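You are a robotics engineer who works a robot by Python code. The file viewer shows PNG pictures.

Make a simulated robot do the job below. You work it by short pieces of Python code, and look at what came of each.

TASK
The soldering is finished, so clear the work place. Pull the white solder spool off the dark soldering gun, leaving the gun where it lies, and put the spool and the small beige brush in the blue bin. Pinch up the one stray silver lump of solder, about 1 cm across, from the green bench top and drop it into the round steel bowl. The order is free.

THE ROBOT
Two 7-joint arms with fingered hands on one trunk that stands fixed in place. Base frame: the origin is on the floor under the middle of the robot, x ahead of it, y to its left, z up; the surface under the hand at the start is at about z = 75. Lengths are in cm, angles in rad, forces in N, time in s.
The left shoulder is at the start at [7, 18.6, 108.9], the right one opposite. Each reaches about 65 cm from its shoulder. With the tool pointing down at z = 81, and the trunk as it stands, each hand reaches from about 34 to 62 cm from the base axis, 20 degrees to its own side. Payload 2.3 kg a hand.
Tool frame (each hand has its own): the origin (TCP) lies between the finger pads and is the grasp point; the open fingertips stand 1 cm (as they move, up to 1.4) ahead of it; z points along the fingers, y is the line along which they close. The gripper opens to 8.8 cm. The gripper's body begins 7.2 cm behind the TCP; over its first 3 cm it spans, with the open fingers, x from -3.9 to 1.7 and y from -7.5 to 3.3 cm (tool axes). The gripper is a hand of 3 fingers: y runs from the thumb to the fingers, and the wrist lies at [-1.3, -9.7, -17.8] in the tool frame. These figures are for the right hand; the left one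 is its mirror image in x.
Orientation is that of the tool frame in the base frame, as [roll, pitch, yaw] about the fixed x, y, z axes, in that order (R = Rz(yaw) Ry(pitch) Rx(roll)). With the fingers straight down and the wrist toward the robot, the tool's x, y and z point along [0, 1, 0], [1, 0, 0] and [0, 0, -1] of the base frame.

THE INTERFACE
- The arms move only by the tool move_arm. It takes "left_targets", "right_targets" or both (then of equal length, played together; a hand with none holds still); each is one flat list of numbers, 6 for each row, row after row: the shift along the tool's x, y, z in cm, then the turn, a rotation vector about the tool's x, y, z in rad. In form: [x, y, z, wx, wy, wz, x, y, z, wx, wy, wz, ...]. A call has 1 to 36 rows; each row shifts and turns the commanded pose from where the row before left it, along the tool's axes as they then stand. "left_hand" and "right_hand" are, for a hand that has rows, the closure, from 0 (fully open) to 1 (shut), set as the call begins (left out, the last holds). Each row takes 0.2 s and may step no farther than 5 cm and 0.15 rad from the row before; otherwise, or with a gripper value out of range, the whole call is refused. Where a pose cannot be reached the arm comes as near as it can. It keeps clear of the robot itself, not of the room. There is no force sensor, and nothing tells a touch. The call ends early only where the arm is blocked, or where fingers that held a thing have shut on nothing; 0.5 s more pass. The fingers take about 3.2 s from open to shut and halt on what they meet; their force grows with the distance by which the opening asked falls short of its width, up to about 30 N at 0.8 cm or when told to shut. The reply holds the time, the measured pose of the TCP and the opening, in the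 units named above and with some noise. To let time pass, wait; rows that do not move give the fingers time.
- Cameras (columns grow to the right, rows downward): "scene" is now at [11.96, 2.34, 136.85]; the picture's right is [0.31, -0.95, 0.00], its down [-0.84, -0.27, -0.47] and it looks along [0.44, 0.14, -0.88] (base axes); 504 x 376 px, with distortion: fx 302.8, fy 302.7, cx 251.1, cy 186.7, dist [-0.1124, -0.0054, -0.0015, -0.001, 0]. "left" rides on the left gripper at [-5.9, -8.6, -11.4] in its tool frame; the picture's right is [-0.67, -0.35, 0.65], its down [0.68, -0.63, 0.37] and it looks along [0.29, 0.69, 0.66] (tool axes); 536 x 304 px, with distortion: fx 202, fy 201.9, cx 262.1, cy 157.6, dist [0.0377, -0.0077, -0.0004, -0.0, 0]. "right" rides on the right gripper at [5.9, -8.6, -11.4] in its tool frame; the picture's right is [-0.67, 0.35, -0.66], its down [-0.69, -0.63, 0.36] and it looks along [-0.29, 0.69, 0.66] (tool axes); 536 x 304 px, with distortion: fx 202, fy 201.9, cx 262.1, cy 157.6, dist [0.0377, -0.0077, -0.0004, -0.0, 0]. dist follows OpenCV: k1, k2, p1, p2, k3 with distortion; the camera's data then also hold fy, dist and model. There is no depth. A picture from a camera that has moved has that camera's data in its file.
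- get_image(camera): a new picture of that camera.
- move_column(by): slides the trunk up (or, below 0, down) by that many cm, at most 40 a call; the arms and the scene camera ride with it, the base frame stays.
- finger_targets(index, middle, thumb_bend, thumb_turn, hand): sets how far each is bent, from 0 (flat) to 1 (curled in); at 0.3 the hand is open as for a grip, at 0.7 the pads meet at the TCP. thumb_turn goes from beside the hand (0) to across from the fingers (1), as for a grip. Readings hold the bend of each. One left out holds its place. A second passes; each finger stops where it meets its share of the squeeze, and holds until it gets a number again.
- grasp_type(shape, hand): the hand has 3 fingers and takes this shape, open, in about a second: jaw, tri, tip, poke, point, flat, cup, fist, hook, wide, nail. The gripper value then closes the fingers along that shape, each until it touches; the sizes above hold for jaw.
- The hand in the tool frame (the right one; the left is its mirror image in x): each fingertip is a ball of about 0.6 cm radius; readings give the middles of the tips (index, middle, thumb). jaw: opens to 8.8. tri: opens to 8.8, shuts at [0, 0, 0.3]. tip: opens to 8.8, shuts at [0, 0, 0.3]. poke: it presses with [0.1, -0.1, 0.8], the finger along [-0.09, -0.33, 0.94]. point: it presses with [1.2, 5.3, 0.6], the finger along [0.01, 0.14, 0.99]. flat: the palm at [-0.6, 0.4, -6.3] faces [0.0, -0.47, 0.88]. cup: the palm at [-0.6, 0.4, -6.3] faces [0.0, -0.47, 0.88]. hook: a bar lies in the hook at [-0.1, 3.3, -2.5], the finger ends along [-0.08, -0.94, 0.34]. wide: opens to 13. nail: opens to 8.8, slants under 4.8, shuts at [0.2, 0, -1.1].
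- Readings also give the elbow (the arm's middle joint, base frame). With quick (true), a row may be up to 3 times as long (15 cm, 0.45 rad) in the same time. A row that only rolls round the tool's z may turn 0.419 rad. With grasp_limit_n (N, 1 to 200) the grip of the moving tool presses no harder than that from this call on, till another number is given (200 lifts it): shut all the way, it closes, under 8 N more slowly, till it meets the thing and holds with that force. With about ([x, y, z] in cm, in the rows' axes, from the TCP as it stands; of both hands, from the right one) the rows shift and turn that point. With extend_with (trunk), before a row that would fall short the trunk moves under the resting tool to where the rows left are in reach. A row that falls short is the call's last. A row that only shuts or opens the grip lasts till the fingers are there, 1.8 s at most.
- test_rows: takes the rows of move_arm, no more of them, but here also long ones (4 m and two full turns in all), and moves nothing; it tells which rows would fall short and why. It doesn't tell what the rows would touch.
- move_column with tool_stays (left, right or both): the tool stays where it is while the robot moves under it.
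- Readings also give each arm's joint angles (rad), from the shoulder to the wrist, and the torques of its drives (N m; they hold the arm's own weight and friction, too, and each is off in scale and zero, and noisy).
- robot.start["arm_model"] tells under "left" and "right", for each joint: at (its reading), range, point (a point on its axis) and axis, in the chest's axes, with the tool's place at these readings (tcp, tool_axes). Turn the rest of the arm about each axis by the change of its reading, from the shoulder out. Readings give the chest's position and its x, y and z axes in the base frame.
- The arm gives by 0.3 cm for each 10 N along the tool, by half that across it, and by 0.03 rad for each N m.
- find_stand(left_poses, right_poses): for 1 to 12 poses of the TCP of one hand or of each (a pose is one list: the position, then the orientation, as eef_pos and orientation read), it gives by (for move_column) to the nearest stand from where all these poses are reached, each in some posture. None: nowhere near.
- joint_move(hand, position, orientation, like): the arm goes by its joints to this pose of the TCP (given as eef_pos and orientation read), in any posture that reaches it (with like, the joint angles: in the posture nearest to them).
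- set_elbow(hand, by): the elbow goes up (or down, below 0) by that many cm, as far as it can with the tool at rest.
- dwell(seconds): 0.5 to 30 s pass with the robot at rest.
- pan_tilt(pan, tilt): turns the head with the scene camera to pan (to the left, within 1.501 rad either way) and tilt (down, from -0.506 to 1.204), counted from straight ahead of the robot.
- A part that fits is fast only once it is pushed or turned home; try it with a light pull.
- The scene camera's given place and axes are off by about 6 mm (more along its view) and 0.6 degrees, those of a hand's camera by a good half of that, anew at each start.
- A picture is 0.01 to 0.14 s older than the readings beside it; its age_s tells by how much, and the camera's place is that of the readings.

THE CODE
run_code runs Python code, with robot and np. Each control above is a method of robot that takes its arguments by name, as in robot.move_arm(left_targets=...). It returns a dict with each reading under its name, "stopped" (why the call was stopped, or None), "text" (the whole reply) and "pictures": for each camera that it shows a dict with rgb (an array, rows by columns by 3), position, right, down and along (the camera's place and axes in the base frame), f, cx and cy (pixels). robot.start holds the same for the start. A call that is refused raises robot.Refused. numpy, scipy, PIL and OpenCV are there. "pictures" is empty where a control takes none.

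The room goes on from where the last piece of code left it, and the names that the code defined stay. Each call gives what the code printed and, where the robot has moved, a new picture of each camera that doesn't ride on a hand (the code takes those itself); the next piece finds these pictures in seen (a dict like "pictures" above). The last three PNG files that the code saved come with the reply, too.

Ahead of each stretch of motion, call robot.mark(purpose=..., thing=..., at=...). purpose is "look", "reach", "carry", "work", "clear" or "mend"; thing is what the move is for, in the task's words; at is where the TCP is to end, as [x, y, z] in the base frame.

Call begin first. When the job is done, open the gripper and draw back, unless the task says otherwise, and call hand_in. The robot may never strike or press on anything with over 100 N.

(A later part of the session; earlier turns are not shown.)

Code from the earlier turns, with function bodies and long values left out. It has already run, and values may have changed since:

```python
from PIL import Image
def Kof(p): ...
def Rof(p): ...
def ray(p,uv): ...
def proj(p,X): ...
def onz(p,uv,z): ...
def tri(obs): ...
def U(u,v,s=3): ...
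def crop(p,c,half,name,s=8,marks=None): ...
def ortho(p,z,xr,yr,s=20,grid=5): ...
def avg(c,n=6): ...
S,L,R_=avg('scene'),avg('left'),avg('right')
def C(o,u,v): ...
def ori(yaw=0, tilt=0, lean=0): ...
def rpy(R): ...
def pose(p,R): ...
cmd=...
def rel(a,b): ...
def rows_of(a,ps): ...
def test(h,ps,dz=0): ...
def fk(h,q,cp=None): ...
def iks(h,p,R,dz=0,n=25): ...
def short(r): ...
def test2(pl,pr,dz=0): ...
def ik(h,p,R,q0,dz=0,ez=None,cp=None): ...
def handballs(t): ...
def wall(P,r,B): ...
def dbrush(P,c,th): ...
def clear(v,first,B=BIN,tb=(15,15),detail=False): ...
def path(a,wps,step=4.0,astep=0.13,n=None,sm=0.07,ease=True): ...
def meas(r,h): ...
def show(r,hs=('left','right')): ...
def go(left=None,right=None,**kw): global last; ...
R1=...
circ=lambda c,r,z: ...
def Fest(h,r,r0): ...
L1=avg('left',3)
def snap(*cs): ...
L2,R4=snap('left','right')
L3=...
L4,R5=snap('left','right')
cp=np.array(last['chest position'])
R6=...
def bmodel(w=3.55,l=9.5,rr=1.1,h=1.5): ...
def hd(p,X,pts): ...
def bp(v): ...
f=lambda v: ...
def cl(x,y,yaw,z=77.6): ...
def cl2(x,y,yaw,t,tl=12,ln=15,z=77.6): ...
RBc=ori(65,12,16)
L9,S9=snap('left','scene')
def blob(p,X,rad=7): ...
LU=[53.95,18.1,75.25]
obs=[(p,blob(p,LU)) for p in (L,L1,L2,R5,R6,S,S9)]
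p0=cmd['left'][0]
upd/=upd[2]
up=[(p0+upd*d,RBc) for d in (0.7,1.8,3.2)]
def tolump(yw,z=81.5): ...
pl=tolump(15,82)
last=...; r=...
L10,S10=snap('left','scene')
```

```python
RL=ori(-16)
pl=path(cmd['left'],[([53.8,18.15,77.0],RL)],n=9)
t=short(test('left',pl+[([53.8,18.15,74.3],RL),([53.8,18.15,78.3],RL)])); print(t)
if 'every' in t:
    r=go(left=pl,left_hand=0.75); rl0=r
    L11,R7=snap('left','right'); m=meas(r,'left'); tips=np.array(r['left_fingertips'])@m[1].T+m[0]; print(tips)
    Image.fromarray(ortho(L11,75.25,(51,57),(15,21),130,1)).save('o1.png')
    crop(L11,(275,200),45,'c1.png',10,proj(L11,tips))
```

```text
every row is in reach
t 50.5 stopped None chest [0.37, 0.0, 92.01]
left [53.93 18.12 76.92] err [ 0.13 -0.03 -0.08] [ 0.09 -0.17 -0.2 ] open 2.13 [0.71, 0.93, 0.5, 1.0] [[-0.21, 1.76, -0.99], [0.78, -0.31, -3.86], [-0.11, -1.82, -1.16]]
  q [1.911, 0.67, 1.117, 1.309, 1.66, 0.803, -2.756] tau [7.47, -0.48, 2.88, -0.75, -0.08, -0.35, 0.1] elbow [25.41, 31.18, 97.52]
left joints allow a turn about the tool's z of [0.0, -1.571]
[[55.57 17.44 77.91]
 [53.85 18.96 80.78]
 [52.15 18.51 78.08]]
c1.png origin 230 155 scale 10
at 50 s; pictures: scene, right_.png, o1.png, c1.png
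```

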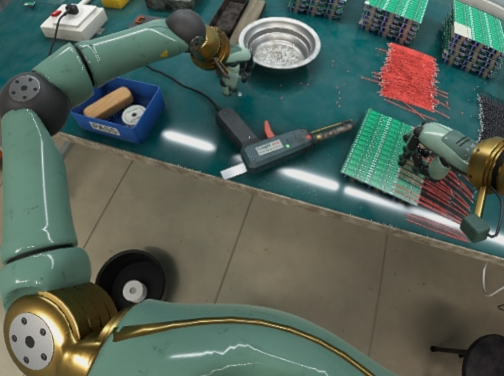

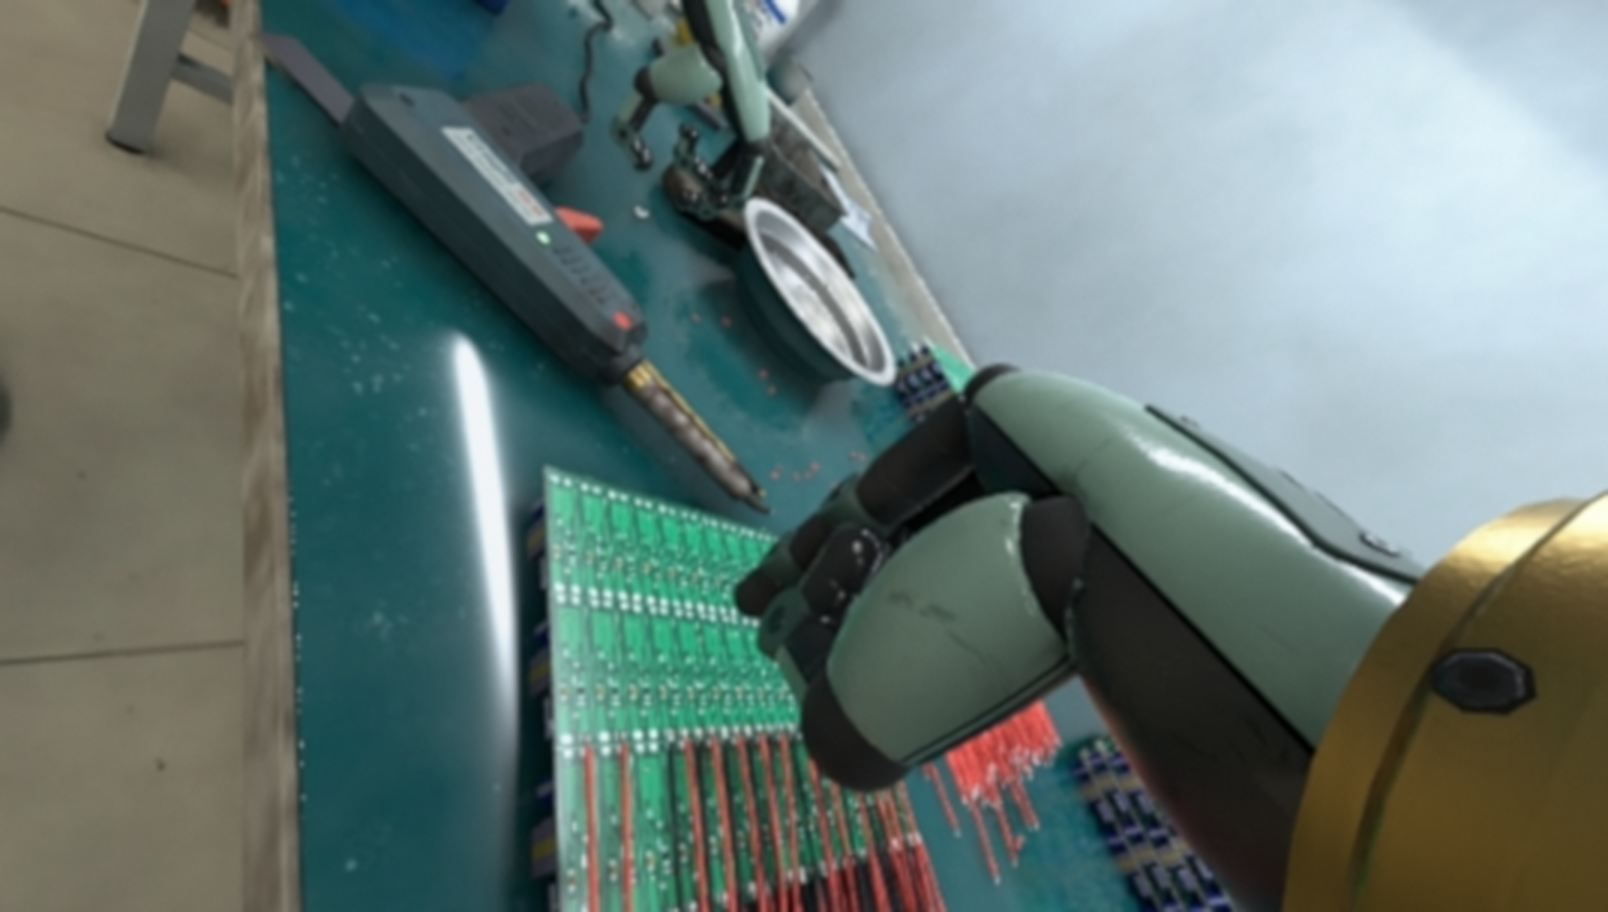

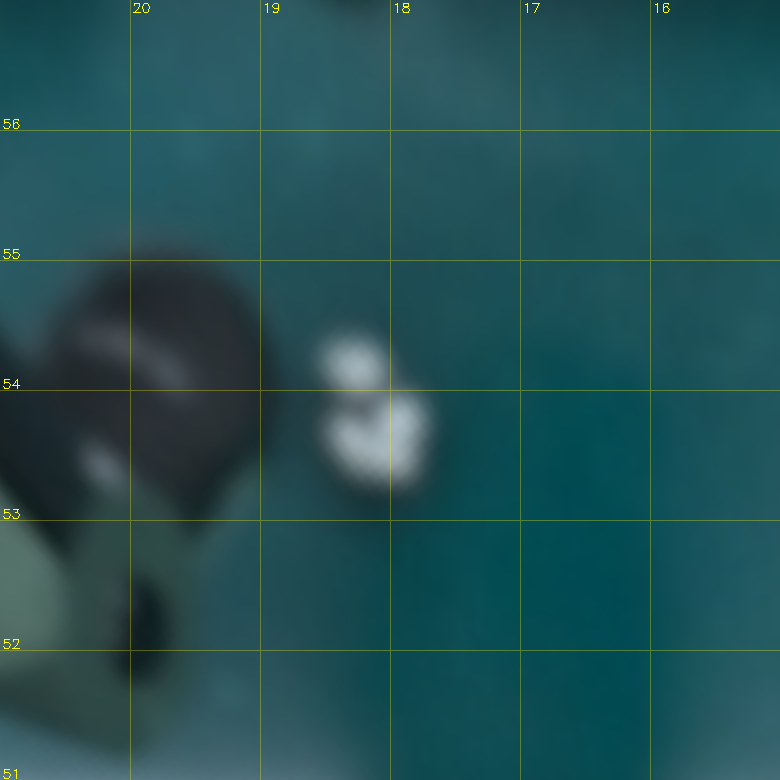

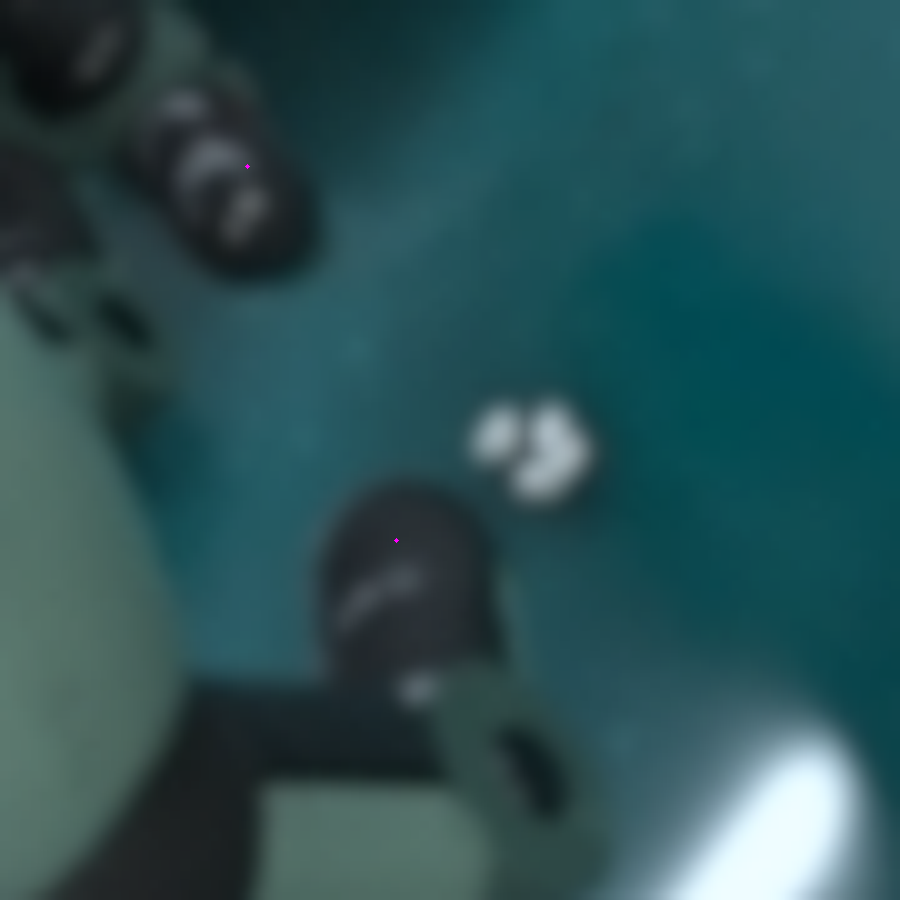

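```python
def onplane(p,uv,P0,n):
    o,d=ray(p,uv); return o+d*((P0-o)@n)/(d@n)
for q in [(740,215),(755,180),(768,140)]:
    X=onplane(R7,U(*q),m[0]+m[1]@[-.5,0,0],m[1][:,0]); print(X,(X-m[0])@m[1],np.hypot(X[0]-66.9,X[1]-13.8))
print(tri([(p,blob(p,[53.8,18.1,75.25],rad)) for p,rad in ((L1,7),(L2,7),(L11,8))]))
r=go(left=[([53.78,18.17,z],RL) for z in (76.2,75.4,74.95)]); print(Fest('left',r,rl0)); rl1=r
L12=avg('left',4); m=meas(r,'left'); tips=np.array(r['left_fingertips'])@m[1].T+m[0]; print(tips)
Image.fromarray(np.hstack([ortho(L12,z,(51,57),(15,21),100,1) for z in (75.25,76.0)])).save('o1.png')
crop(L12,(265,195),45,'c1.png',10,proj(L12,tips))
```

```text
[58.53 16.31 79.86] [-0.5   4.92 -2.95] 8.733013269360924
[57.68 16.56 82.21] [-0.5   4.02 -5.29] 9.62792774072332
[56.6  16.87 84.49] [-0.5   2.9  -7.57] 10.749453558808103
(array([53.98, 18.2 , 75.05]), [0.08, 0.06, 0.03])
t 51.5 stopped None chest [0.36, 0.01, 92.01]
left [53.92 18.32 74.76] err [ 0.14  0.15 -0.19] [ 0.15 -0.11 -0.31] open 2.13 [0.71, 0.93, 0.5, 1.0] [[-0.21, 1.76, -0.99], [0.78, -0.31, -3.86], [-0.11, -1.82, -1.16]]
  q [1.869, 0.672, 1.096, 1.316, 1.623, 0.747, -2.73] tau [6.69, -0.82, 3.03, -1.04, -0.03, -0.34, 0.03] elbow [25.52, 30.92, 96.62]
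left joints allow a turn about the tool's z of [0.0, -1.571]
[ 2.63 -0.88 -2.22]
[[55.56 17.64 75.75]
 [53.84 19.16 78.62]
 [52.14 18.71 75.92]]
c1.png origin 220 150 scale 10
at 52 s; pictures: scene, o1.png, c1.png
```

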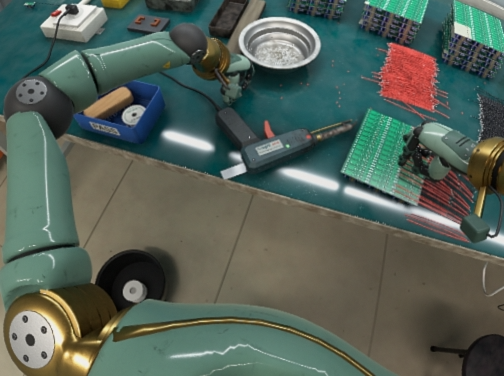

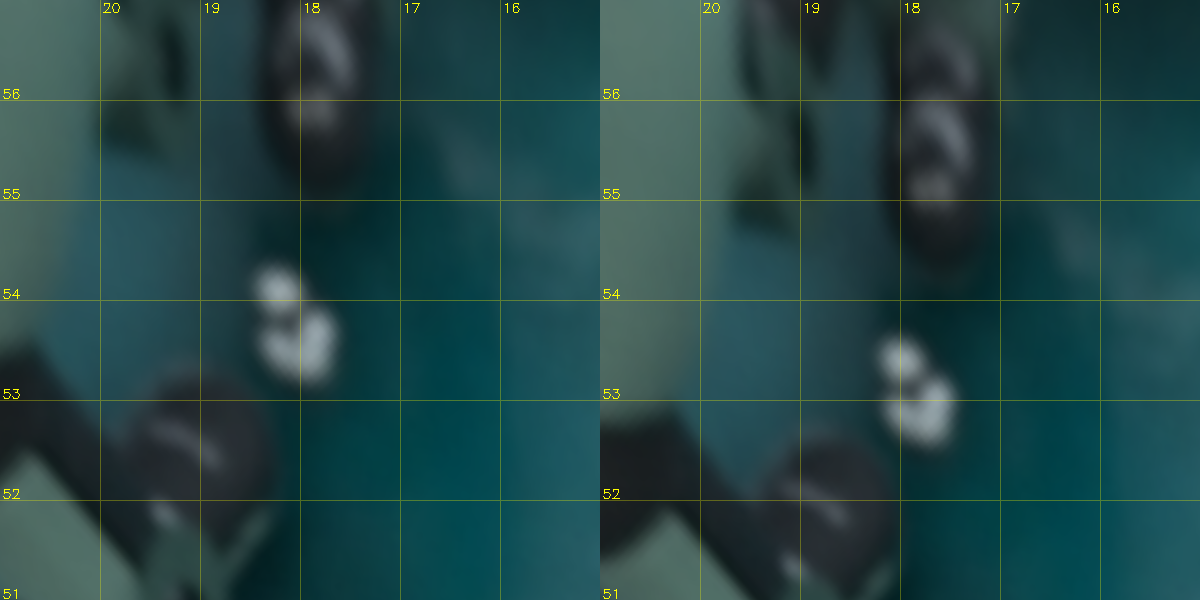

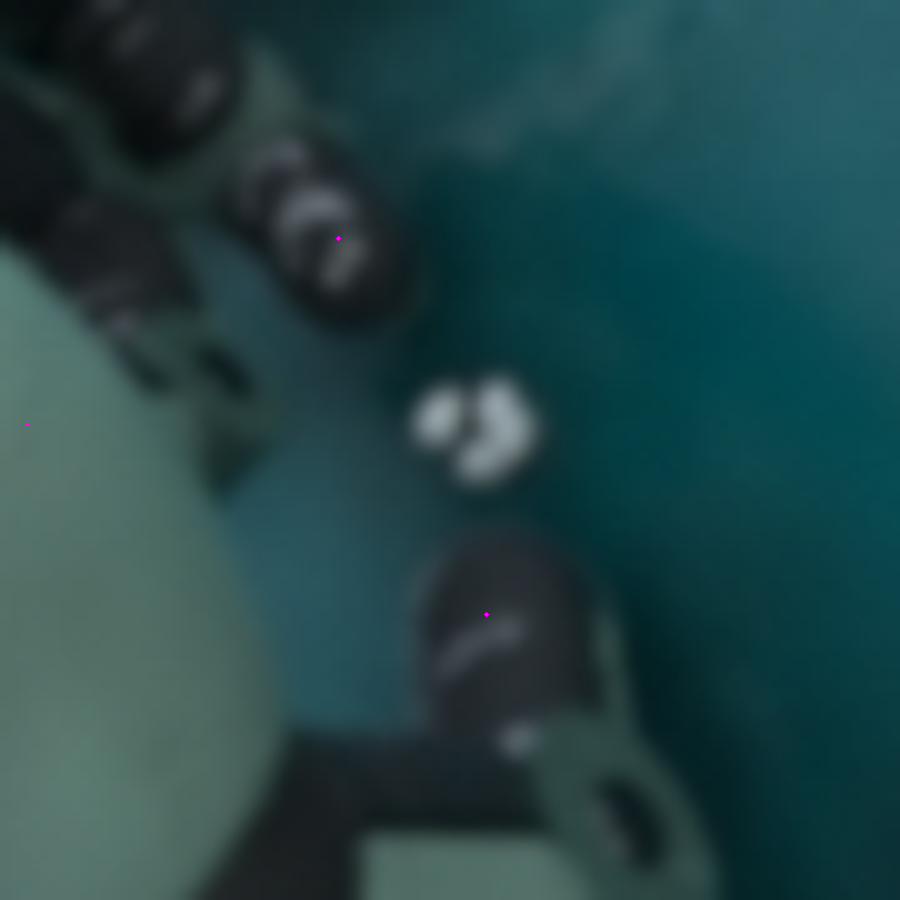

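```python
def lobe(p,xy,z=75.25): return tuple(proj(p,[xy[0],xy[1],z])[0])
print('small lobe',tri([(L3,lobe(L3,(54.35,18.45))),(L10,lobe(L10,(54.08,18.12))),(L11,lobe(L11,(54.17,18.27))),(L12,lobe(L12,(54.1,18.22)))]))
for n,o in {'sp1':[(L,(1095,182)),(R_,(491,477)),(L1,(996,175)),(L10,(1088,402)),(R5,(584,454)),(R6,(727,322))],'sp2':[(L,(1141,182)),(L10,(1183,466)),(R5,(548,460)),(R6,(696,317)),(R1,(887,864))]}.items():
    print(n,tri([(p,U(*q)) for p,q in o]))
r=go(left=[([53.78,18.1,74.75],RL),([53.78,18.08,74.6],RL)]); print(Fest('left',r,rl0),Fest('left',r,rl1))
L13=avg('left',4); m=meas(r,'left'); tips=np.array(r['left_fingertips'])@m[1].T+m[0]; print(tips)
crop(L13,(265,195),45,'c1.png',10,proj(L13,tips))
R8=avg('right',4); crop(R8,(222,68),35,'c2.png',12,proj(R8,tips))
print([fk('left',x['left_joint angles'],x['chest position'])[0] for x in (rl0,rl1,r)])
```

```text
small lobe (array([54.34, 18.32, 75.01]), [0.18, 0.17, 0.01, 0.03])
sp1 (array([59.09, 10.95, 75.14]), [0.1, 0.09, 0.1, 0.26, 0.15, 0.21])
sp2 (array([55.79,  9.82, 75.1 ]), [0.15, 0.28, 0.06, 0.18, 0.2])
t 52.3 stopped None chest [0.34, 0.01, 92.01]
left [53.97 18.14 74.61] err [0.19 0.06 0.01] [ 0.15 -0.11 -0.31] open 2.17 [0.71, 0.93, 0.5, 1.0] [[-0.21, 1.76, -0.99], [0.78, -0.31, -3.86], [-0.11, -1.82, -1.16]]
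  q [1.864, 0.67, 1.093, 1.319, 1.614, 0.74, -2.719] tau [5.66, -1.02, 2.65, -0.7, 0.11, -0.21, 0.01] elbow [25.51, 31.25, 96.66]
left joints allow a turn about the tool's z of [0.0, -1.571]
[ 2.67 -1.49 -4.34] [ 0.02 -0.61 -2.1 ]
[[55.61 17.46 75.6 ]
 [53.89 18.98 78.47]
 [52.19 18.53 75.77]]
c1.png origin 220 150 scale 10
c2.png origin 187 33 scale 12
[array([53.39, 17.92, 77.2 ]), array([53.44, 18.06, 75.16]), array([53.41, 17.97, 74.9 ])]
at 52 s; pictures: scene, c1.png, c2.png
```

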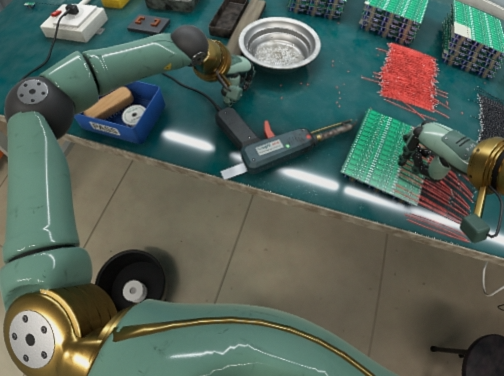

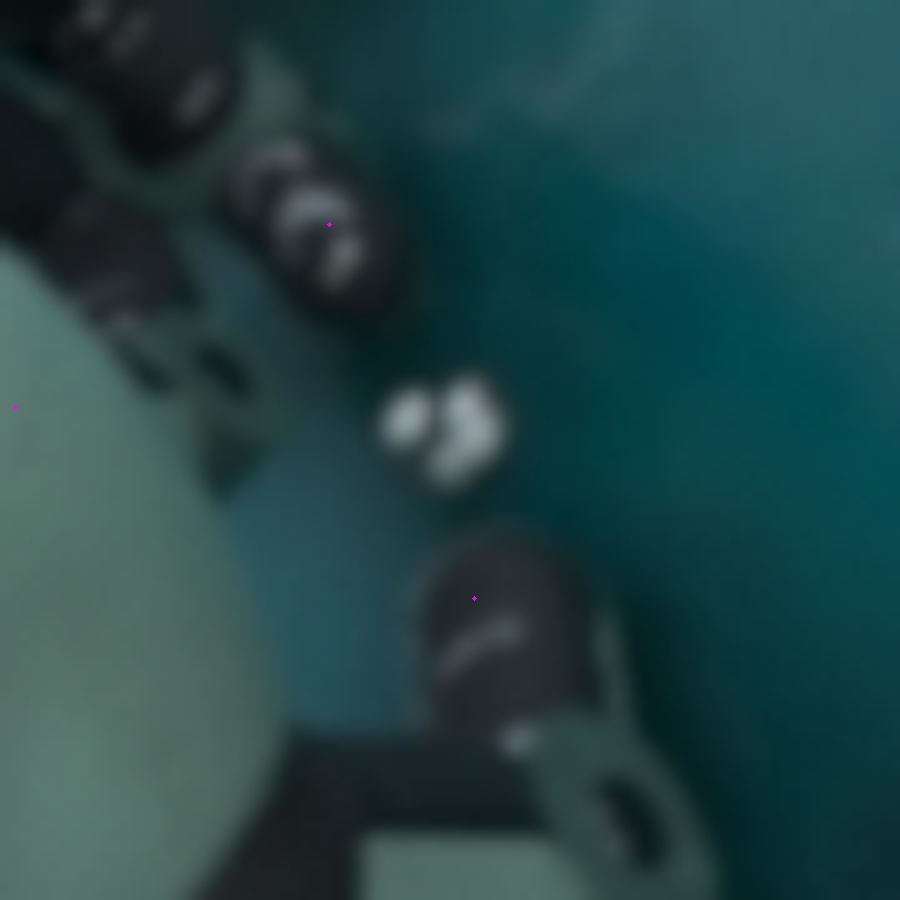

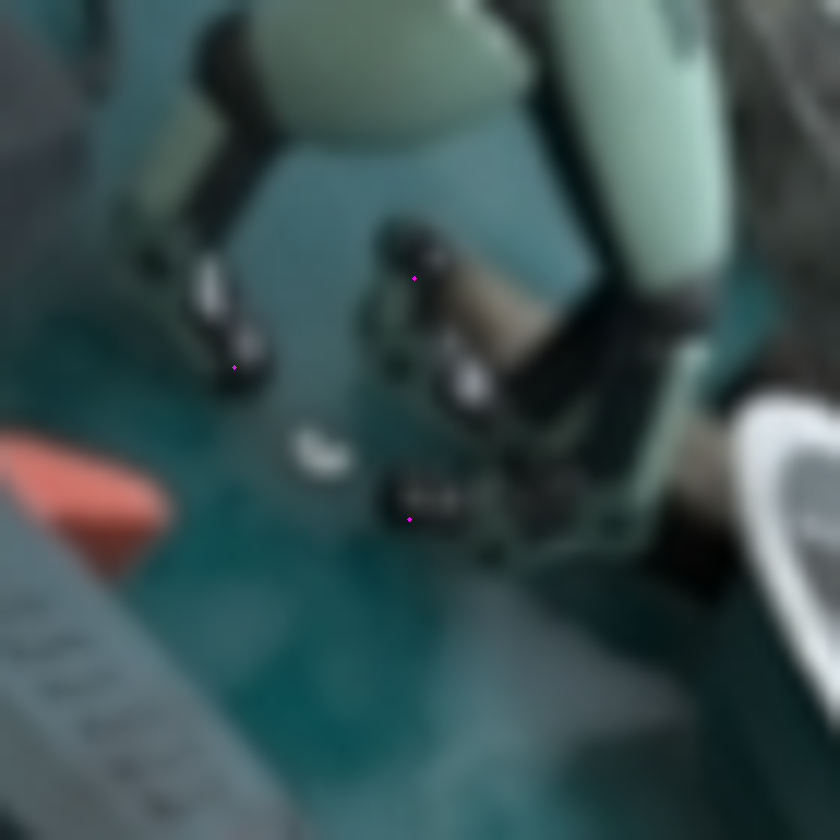

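```python
rl2=last
r=go(left=[([53.78,18.1,74.4],RL)]); print(Fest('left',r,rl1),Fest('left',r,rl2))
print([fk('left',x['left_joint angles'],x['chest position'])[0] for x in (rl1,rl2,r)])
L14=avg('left',4); m=meas(r,'left'); tips=np.array(r['left_fingertips'])@m[1].T+m[0]; print(tips)
crop(L14,(265,195),45,'c1.png',10,proj(L14,tips))
R8=avg('right',4); crop(R8,(222,68),35,'c2.png',12)
```

```text
t 52.8 stopped None chest [0.31, -0.01, 92.11]
left [53.99 18.13 74.58] err [0.21 0.03 0.18] [ 0.03 -0.11 -0.31] open 2.17 [0.71, 0.93, 0.5, 1.0] [[-0.24, 1.74, -1.15], [0.78, -0.31, -3.86], [-0.11, -1.82, -1.16]]
  q [1.859, 0.667, 1.093, 1.312, 1.618, 0.737, -2.724] tau [4.6, -1.16, 2.05, -0.45, 0.18, -0.05, 0.0] elbow [25.49, 31.25, 96.41]
left joints allow a turn about the tool's z of [0.0, -1.571]
[ 0.28 -0.92 -4.48] [ 0.26 -0.32 -2.38]
[array([53.44, 18.06, 75.16]), array([53.41, 17.97, 74.9 ]), array([53.44, 17.94, 74.85])]
[[55.6  17.43 75.73]
 [53.91 18.97 78.44]
 [52.21 18.52 75.74]]
c1.png origin 220 150 scale 10
c2.png origin 187 33 scale 12
at 53 s; pictures: scene, c1.png, c2.png
```

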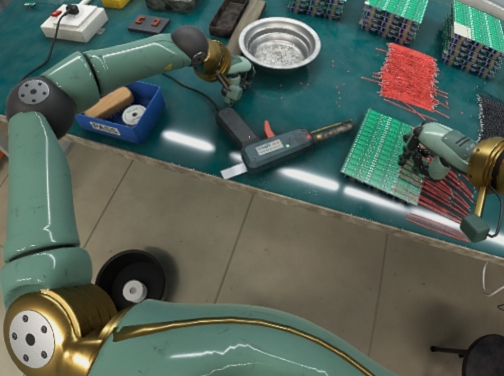

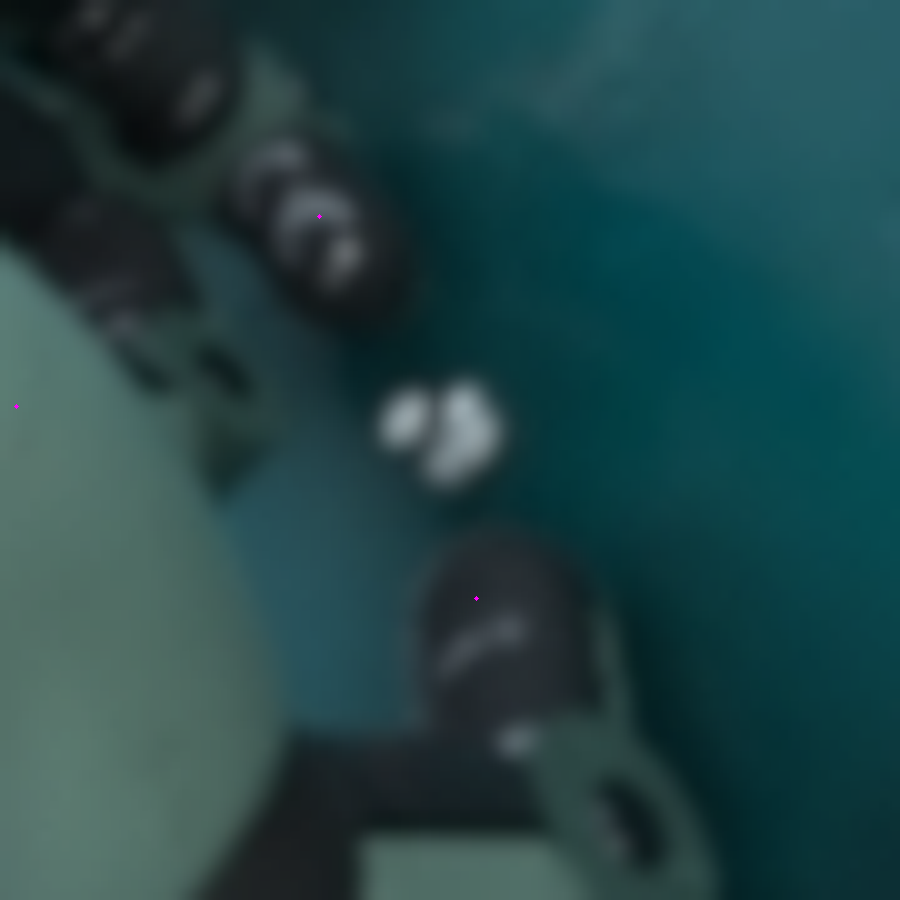

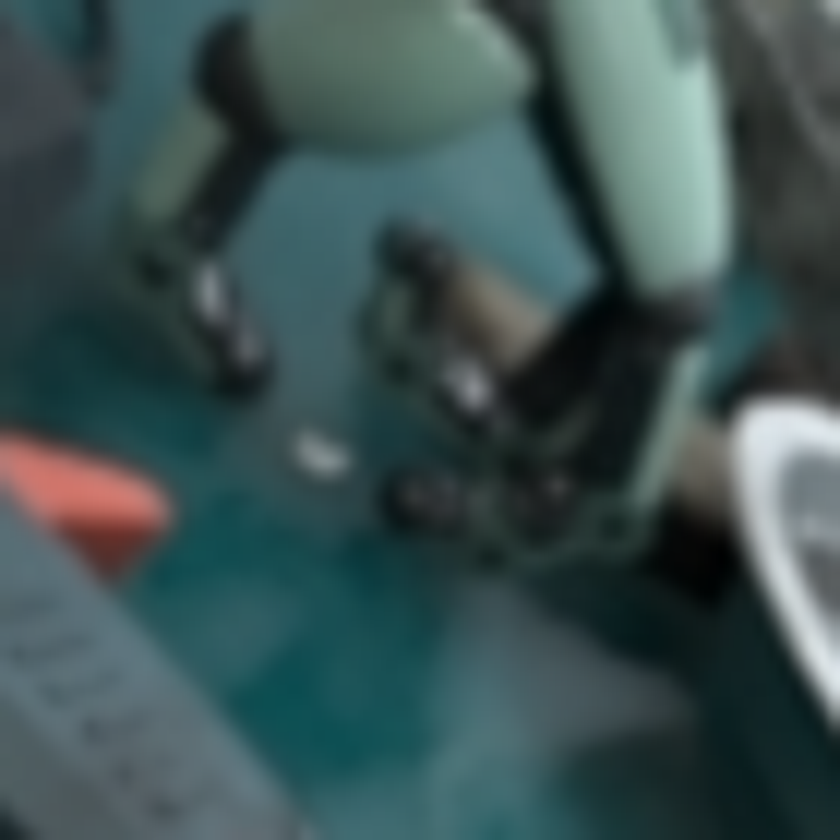

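```python
r=go(left=[cmd['left']],left_hand=1.0,grasp_limit_n=5)
L15=avg('left',4); crop(L15,(265,195),45,'c1.png',10)
R8=avg('right',4); crop(R8,(222,68),35,'c2.png',12)
```

```text
t 54.5 stopped None chest [0.36, -0.03, 91.89]
left [53.88 18.07 74.43] err [ 0.1  -0.03  0.03] [ 0.03 -0.11 -0.31] open 0.45 [0.75, 0.95, 0.5, 1.0] [[-0.25, 0.65, -1.09], [0.72, -0.31, -4.36], [-0.15, -1.06, -1.15]]
  q [1.861, 0.668, 1.093, 1.318, 1.616, 0.737, -2.721] tau [5.25, 0.22, 1.37, -0.08, -0.02, 0.21, 0.05] elbow [25.61, 31.39, 96.4]
left joints allow a turn about the tool's z of [0.0, -1.571]
c1.png origin 220 150 scale 10
c2.png origin 187 33 scale 12
at 54 s; pictures: scene, c1.png, c2.png
```

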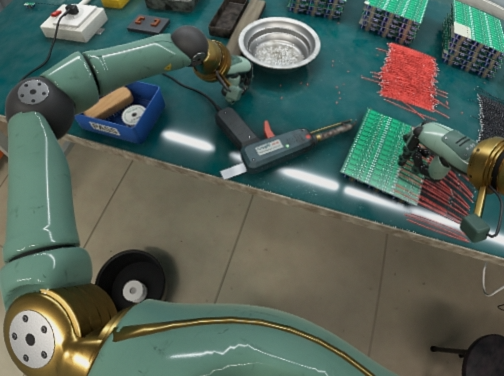

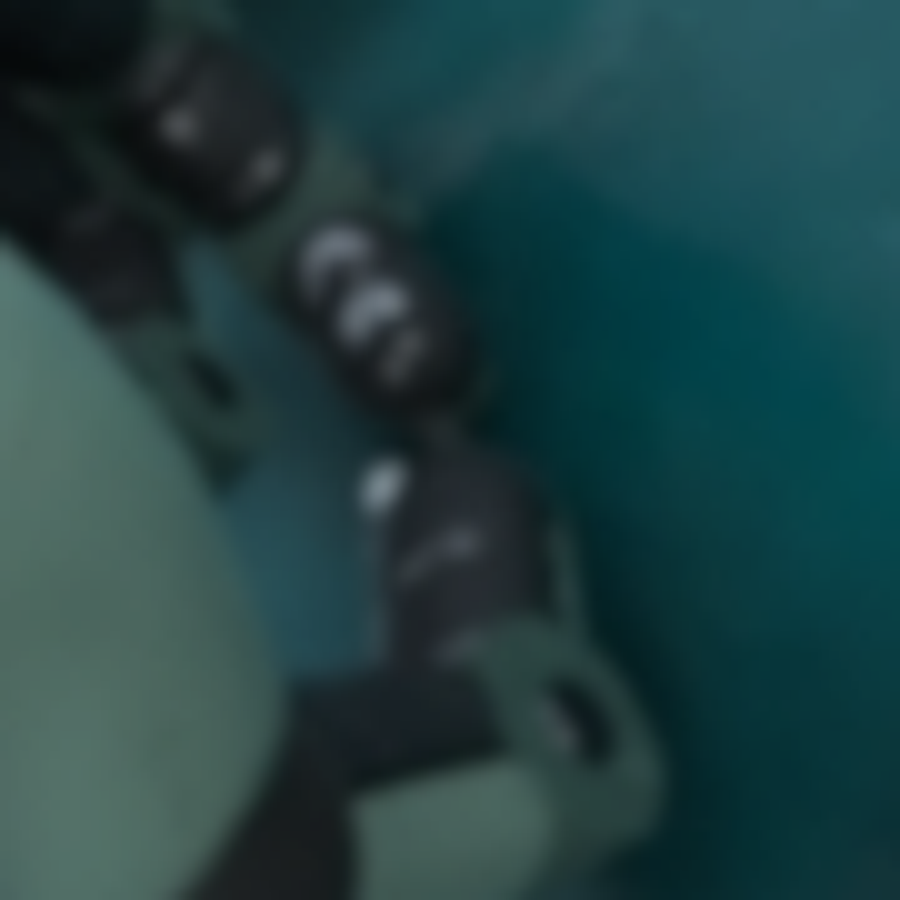

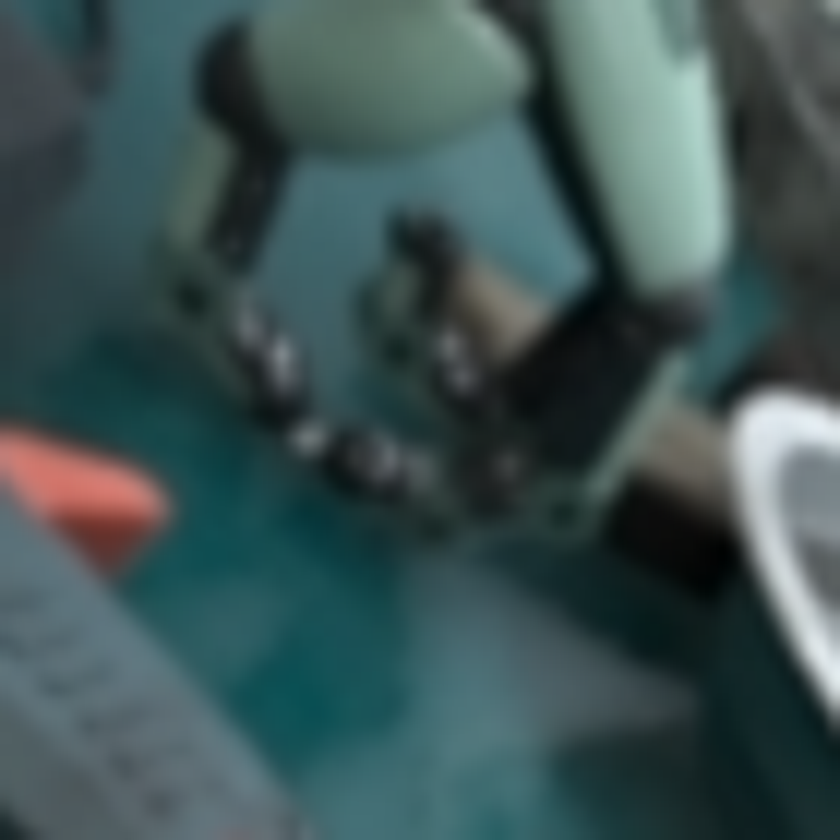

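```python
robot.mark(purpose='carry',thing='stray silver lump of solder to the steel bowl',at=[66,14,79.5])
r=go(left=[([53.78,18.1,74.4+0.8*i],RL) for i in range(1,5)])
L15=avg('left',4); crop(L15,(275,200),45,'c1.png',10)
R8=avg('right',4); crop(R8,(222,62),35,'c2.png',12)
```

```text
t 55.8 stopped None chest [0.39, 0.01, 91.89]
left [54.   18.15 77.66] err [0.22 0.05 0.06] [ 0.15 -0.11 -0.31] open 0.26 [0.75, 0.98, 0.5, 1.0] [[-0.29, 0.43, -0.99], [0.66, -0.28, -4.6], [-0.15, -1.06, -1.15]]
  q [1.923, 0.668, 1.122, 1.302, 1.67, 0.819, -2.763] tau [7.45, -1.0, 2.81, -0.61, -0.13, -0.26, 0.1] elbow [25.33, 31.12, 97.54]
left joints allow a turn about the tool's z of [0.0, -1.571]
c1.png origin 230 155 scale 10
c2.png origin 187 27 scale 12
at 56 s; pictures: scene, c1.png, c2.png
```

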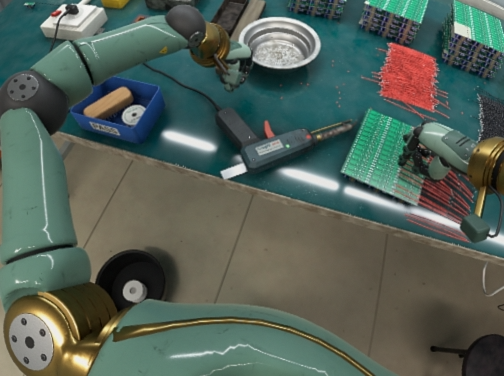

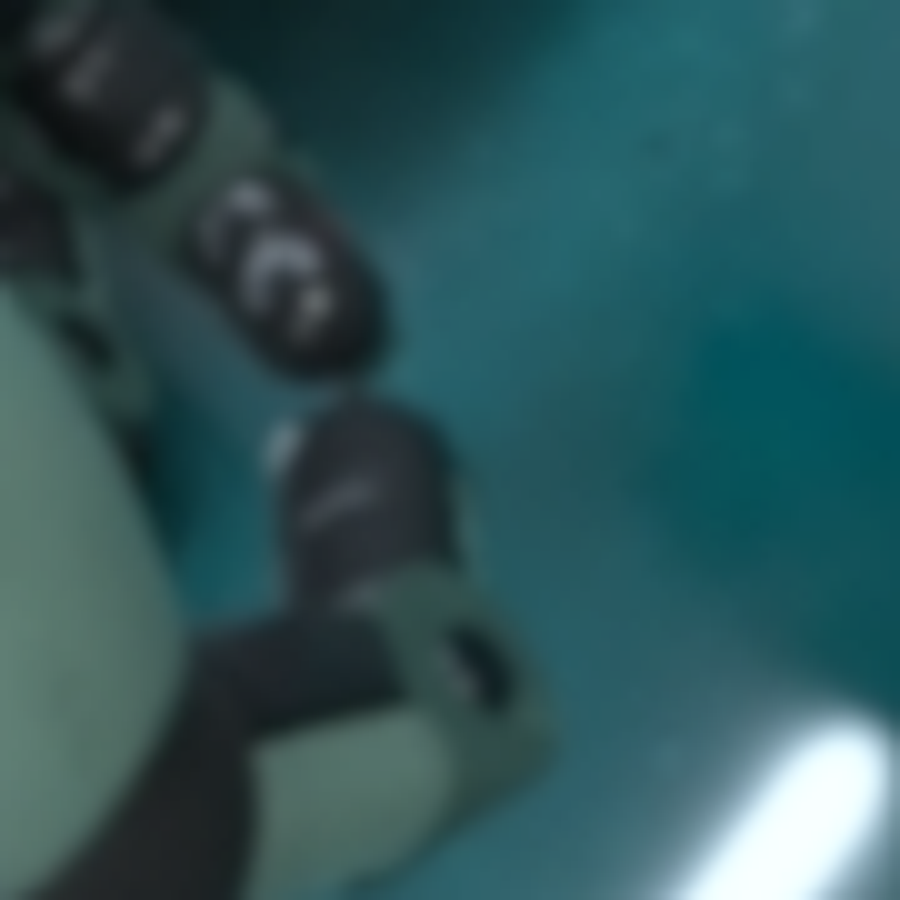

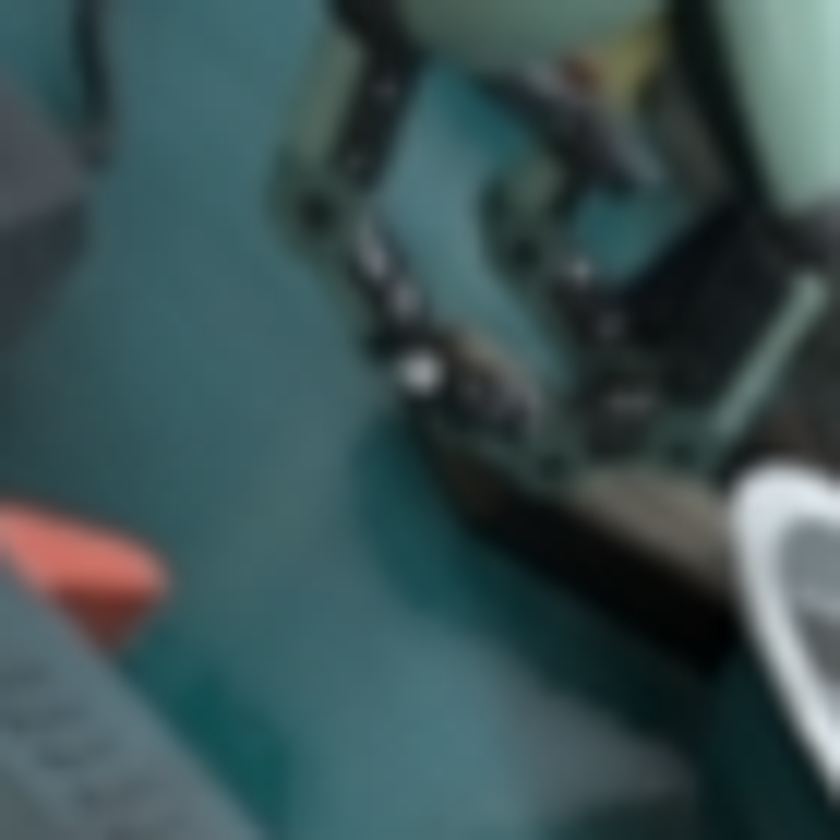

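```python
RW=ori(-10,32)
pl=path(cmd['left'],[([54.2,18,82.5],ori(-15,6)),([65.3,14.2,83.2],RW),([66.3,13.9,79.0],RW)],step=2.4,astep=0.1,sm=0.06)
t=short(test('left',pl)); print(t,[p[0] for p in pl])
if 'every' in t:
    r=go(left=pl)
    L16,R9=snap('left','right'); crop(L16,(275,200),45,'c1.png',10)
```

```text
every row is in reach [array([53.87, 18.08, 78.7 ]), array([54.12, 18.01, 80.85]), array([54.99, 17.73, 82.3 ]), array([56.87, 17.09, 82.66]), array([58.95, 16.37, 82.8 ]), array([61.04, 15.66, 82.93]), array([63.11, 14.95, 83.05]), array([64.88, 14.35, 82.72]), array([65.77, 14.06, 81.12]), array([66.15, 13.95, 79.64]), array([66.3, 13.9, 79. ])]
t 57.9 stopped stopped in row 9 (left hand): the held thing left the tool; the commanded pose is now the measured one chest [0.54, 0.02, 91.89]
left [65.55 14.21 81.89] err [-0.75  0.31  2.89] [0.8  0.03 0.5 ] open 0.0 [0.76, 0.98, 0.52, 1.0] [[-0.32, 0.24, -1.09], [0.66, -0.28, -4.6], [-0.21, -0.68, -1.37]]
  q [1.777, 0.429, 1.127, 0.983, 0.988, 0.344, -2.121] tau [7.86, 0.45, 2.78, -0.81, -0.14, -0.22, 0.09] elbow [28.52, 26.37, 95.28]
left joints allow a turn about the tool's z of [0.0, -1.047]
stopped in row 9 (left hand) the held thing left the tool; the commanded pose is now the measured one
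c1.png origin 230 155 scale 10
at 58 s; pictures: scene, left_.png, right_.png, c1.png
```

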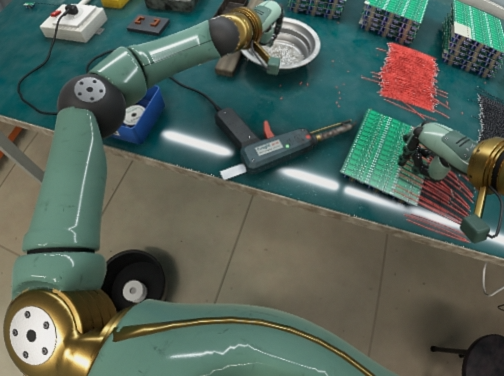

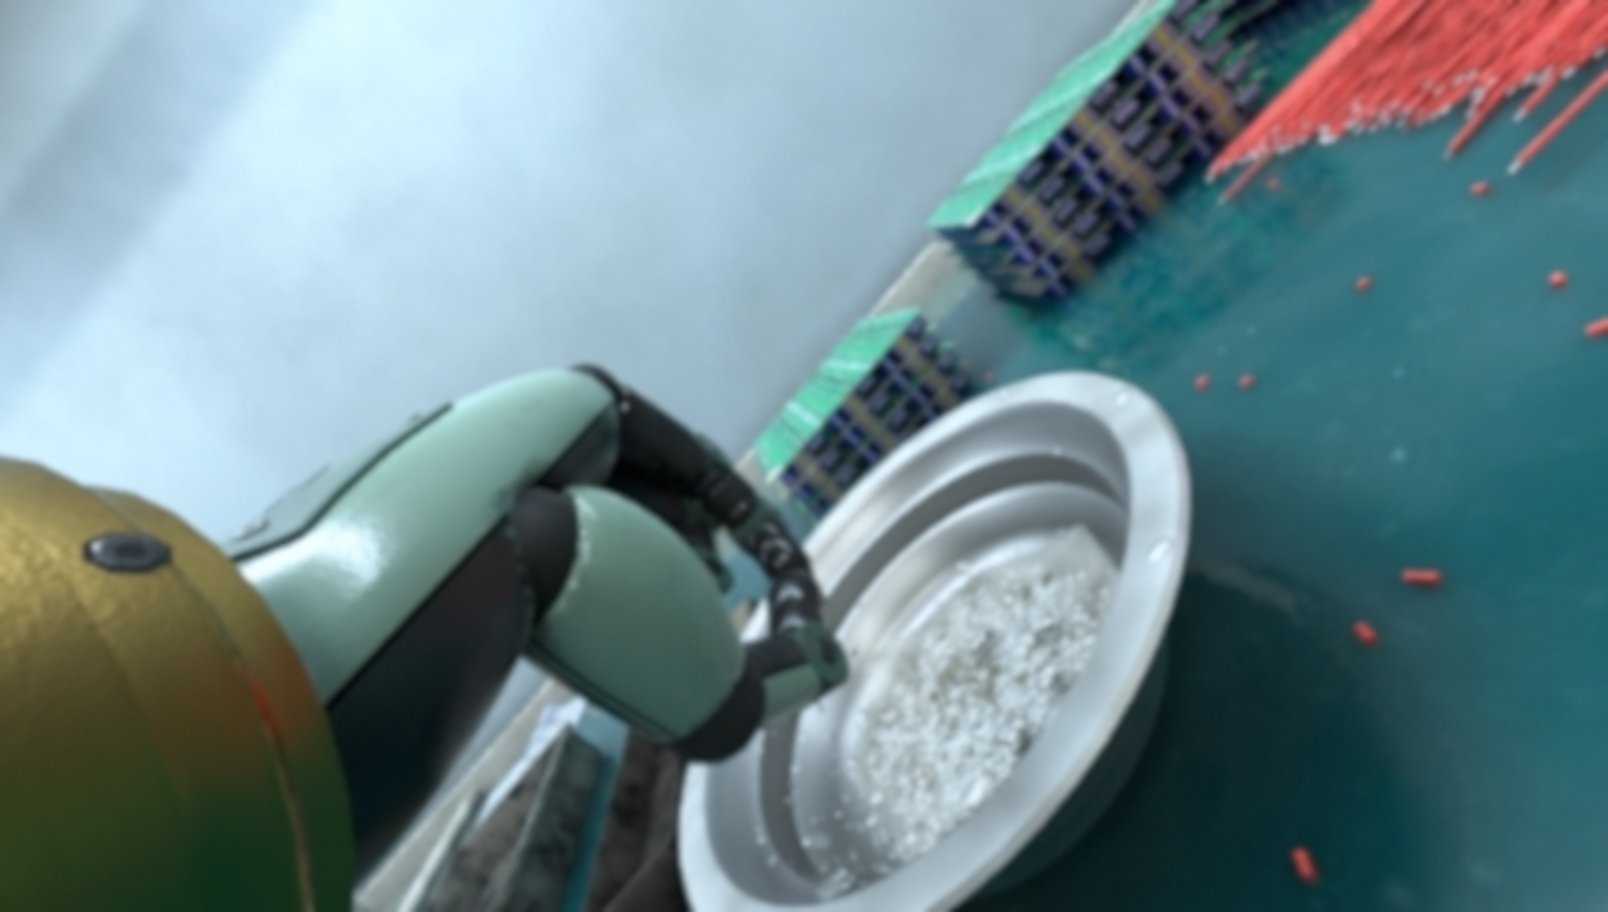

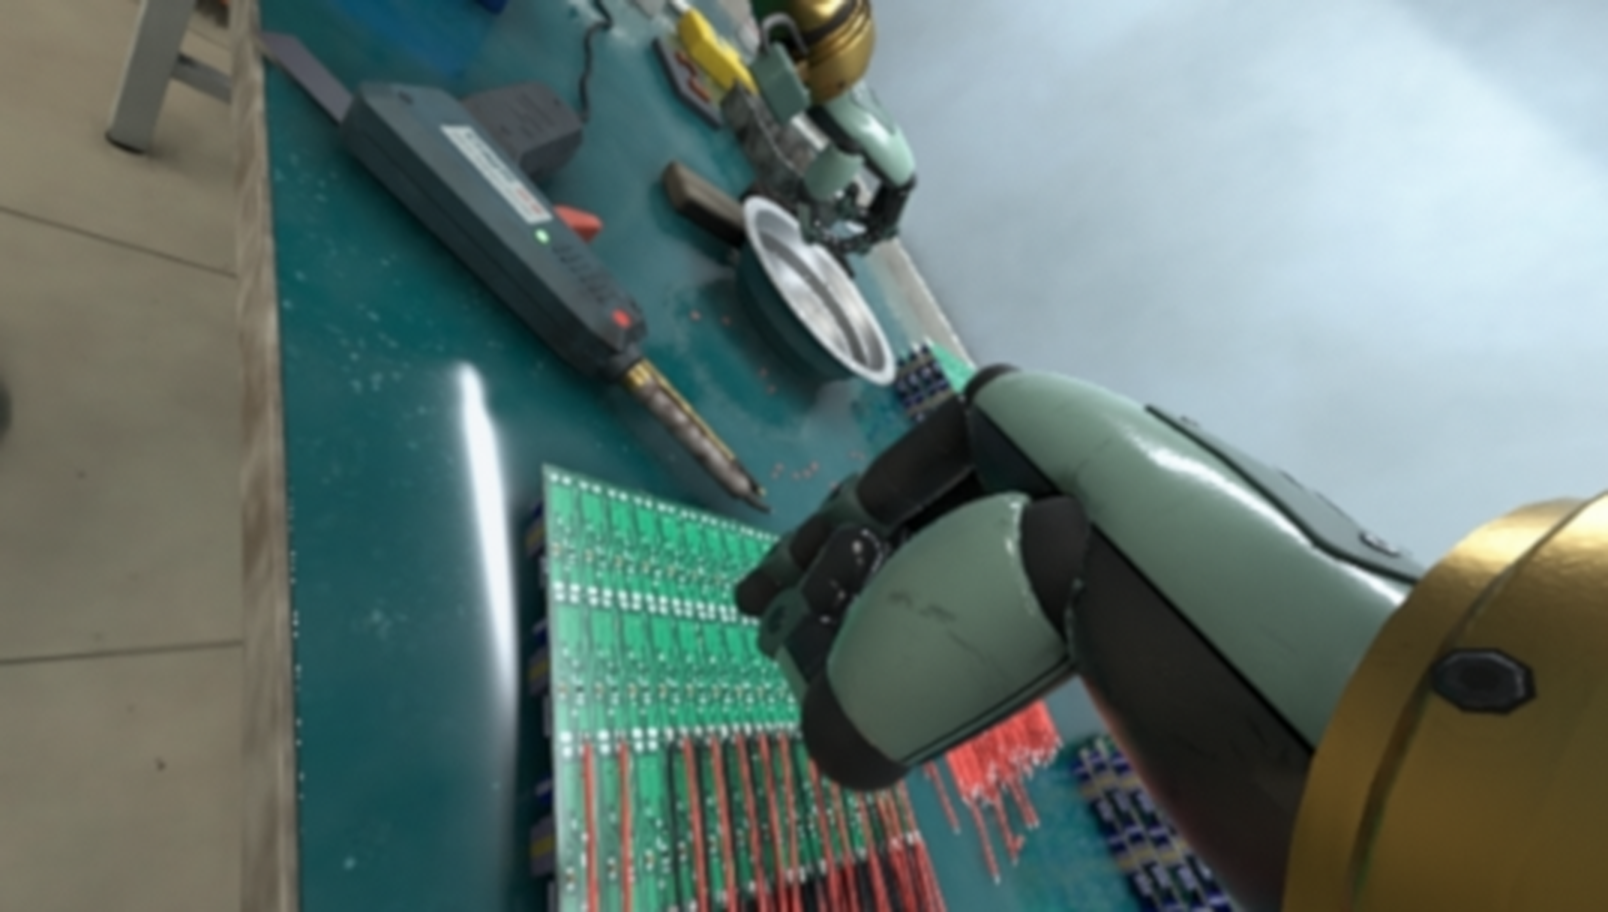

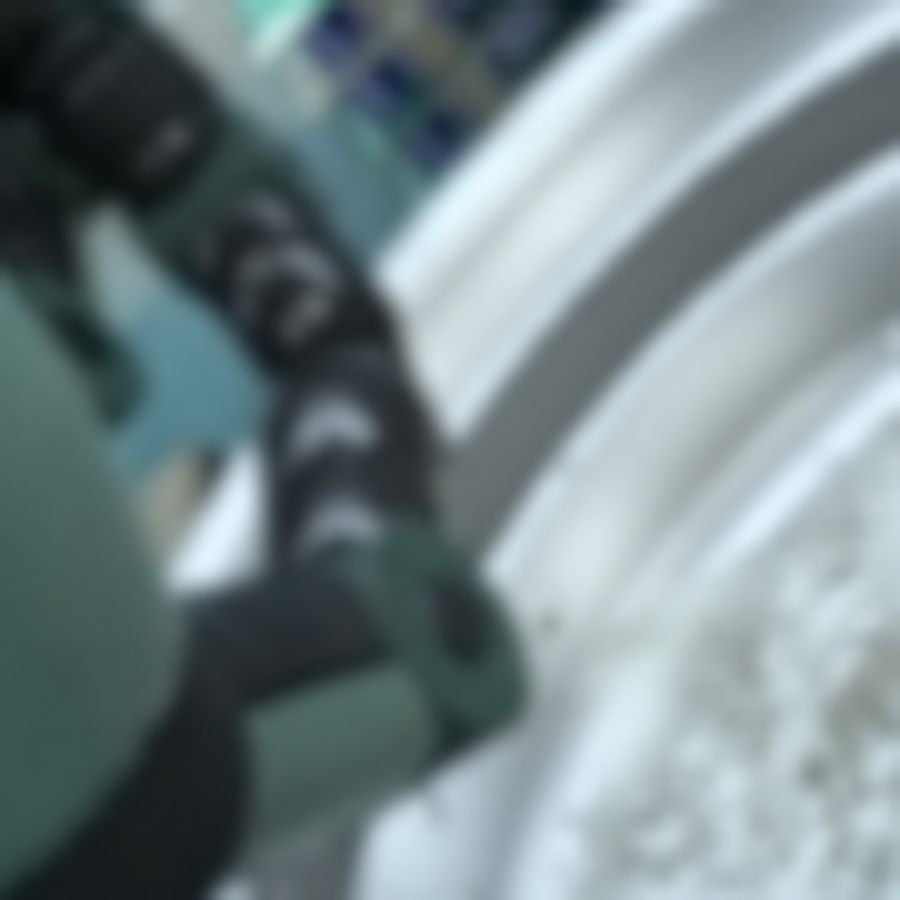

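```python
cmd['left']=meas(last,'left')
L16=avg('left',8); S16=avg('scene',8)
crop(L16,(315,240),64,'c1.png',8)
Image.fromarray(np.hstack([ortho(p,76.0,(60,74),(7,21),45,7) for p in (L10,L16,R_)])).save('o1.png')
im=Image.fromarray(np.vstack([S9['rgb'][:150,130:400],S16['rgb'][:150,130:400]])); im.resize((im.width*5,im.height*5),Image.BICUBIC).save('s.png')
```

```text
c1.png origin 251 176 scale 8
at 58 s; pictures: c1.png, o1.png, s.png
```

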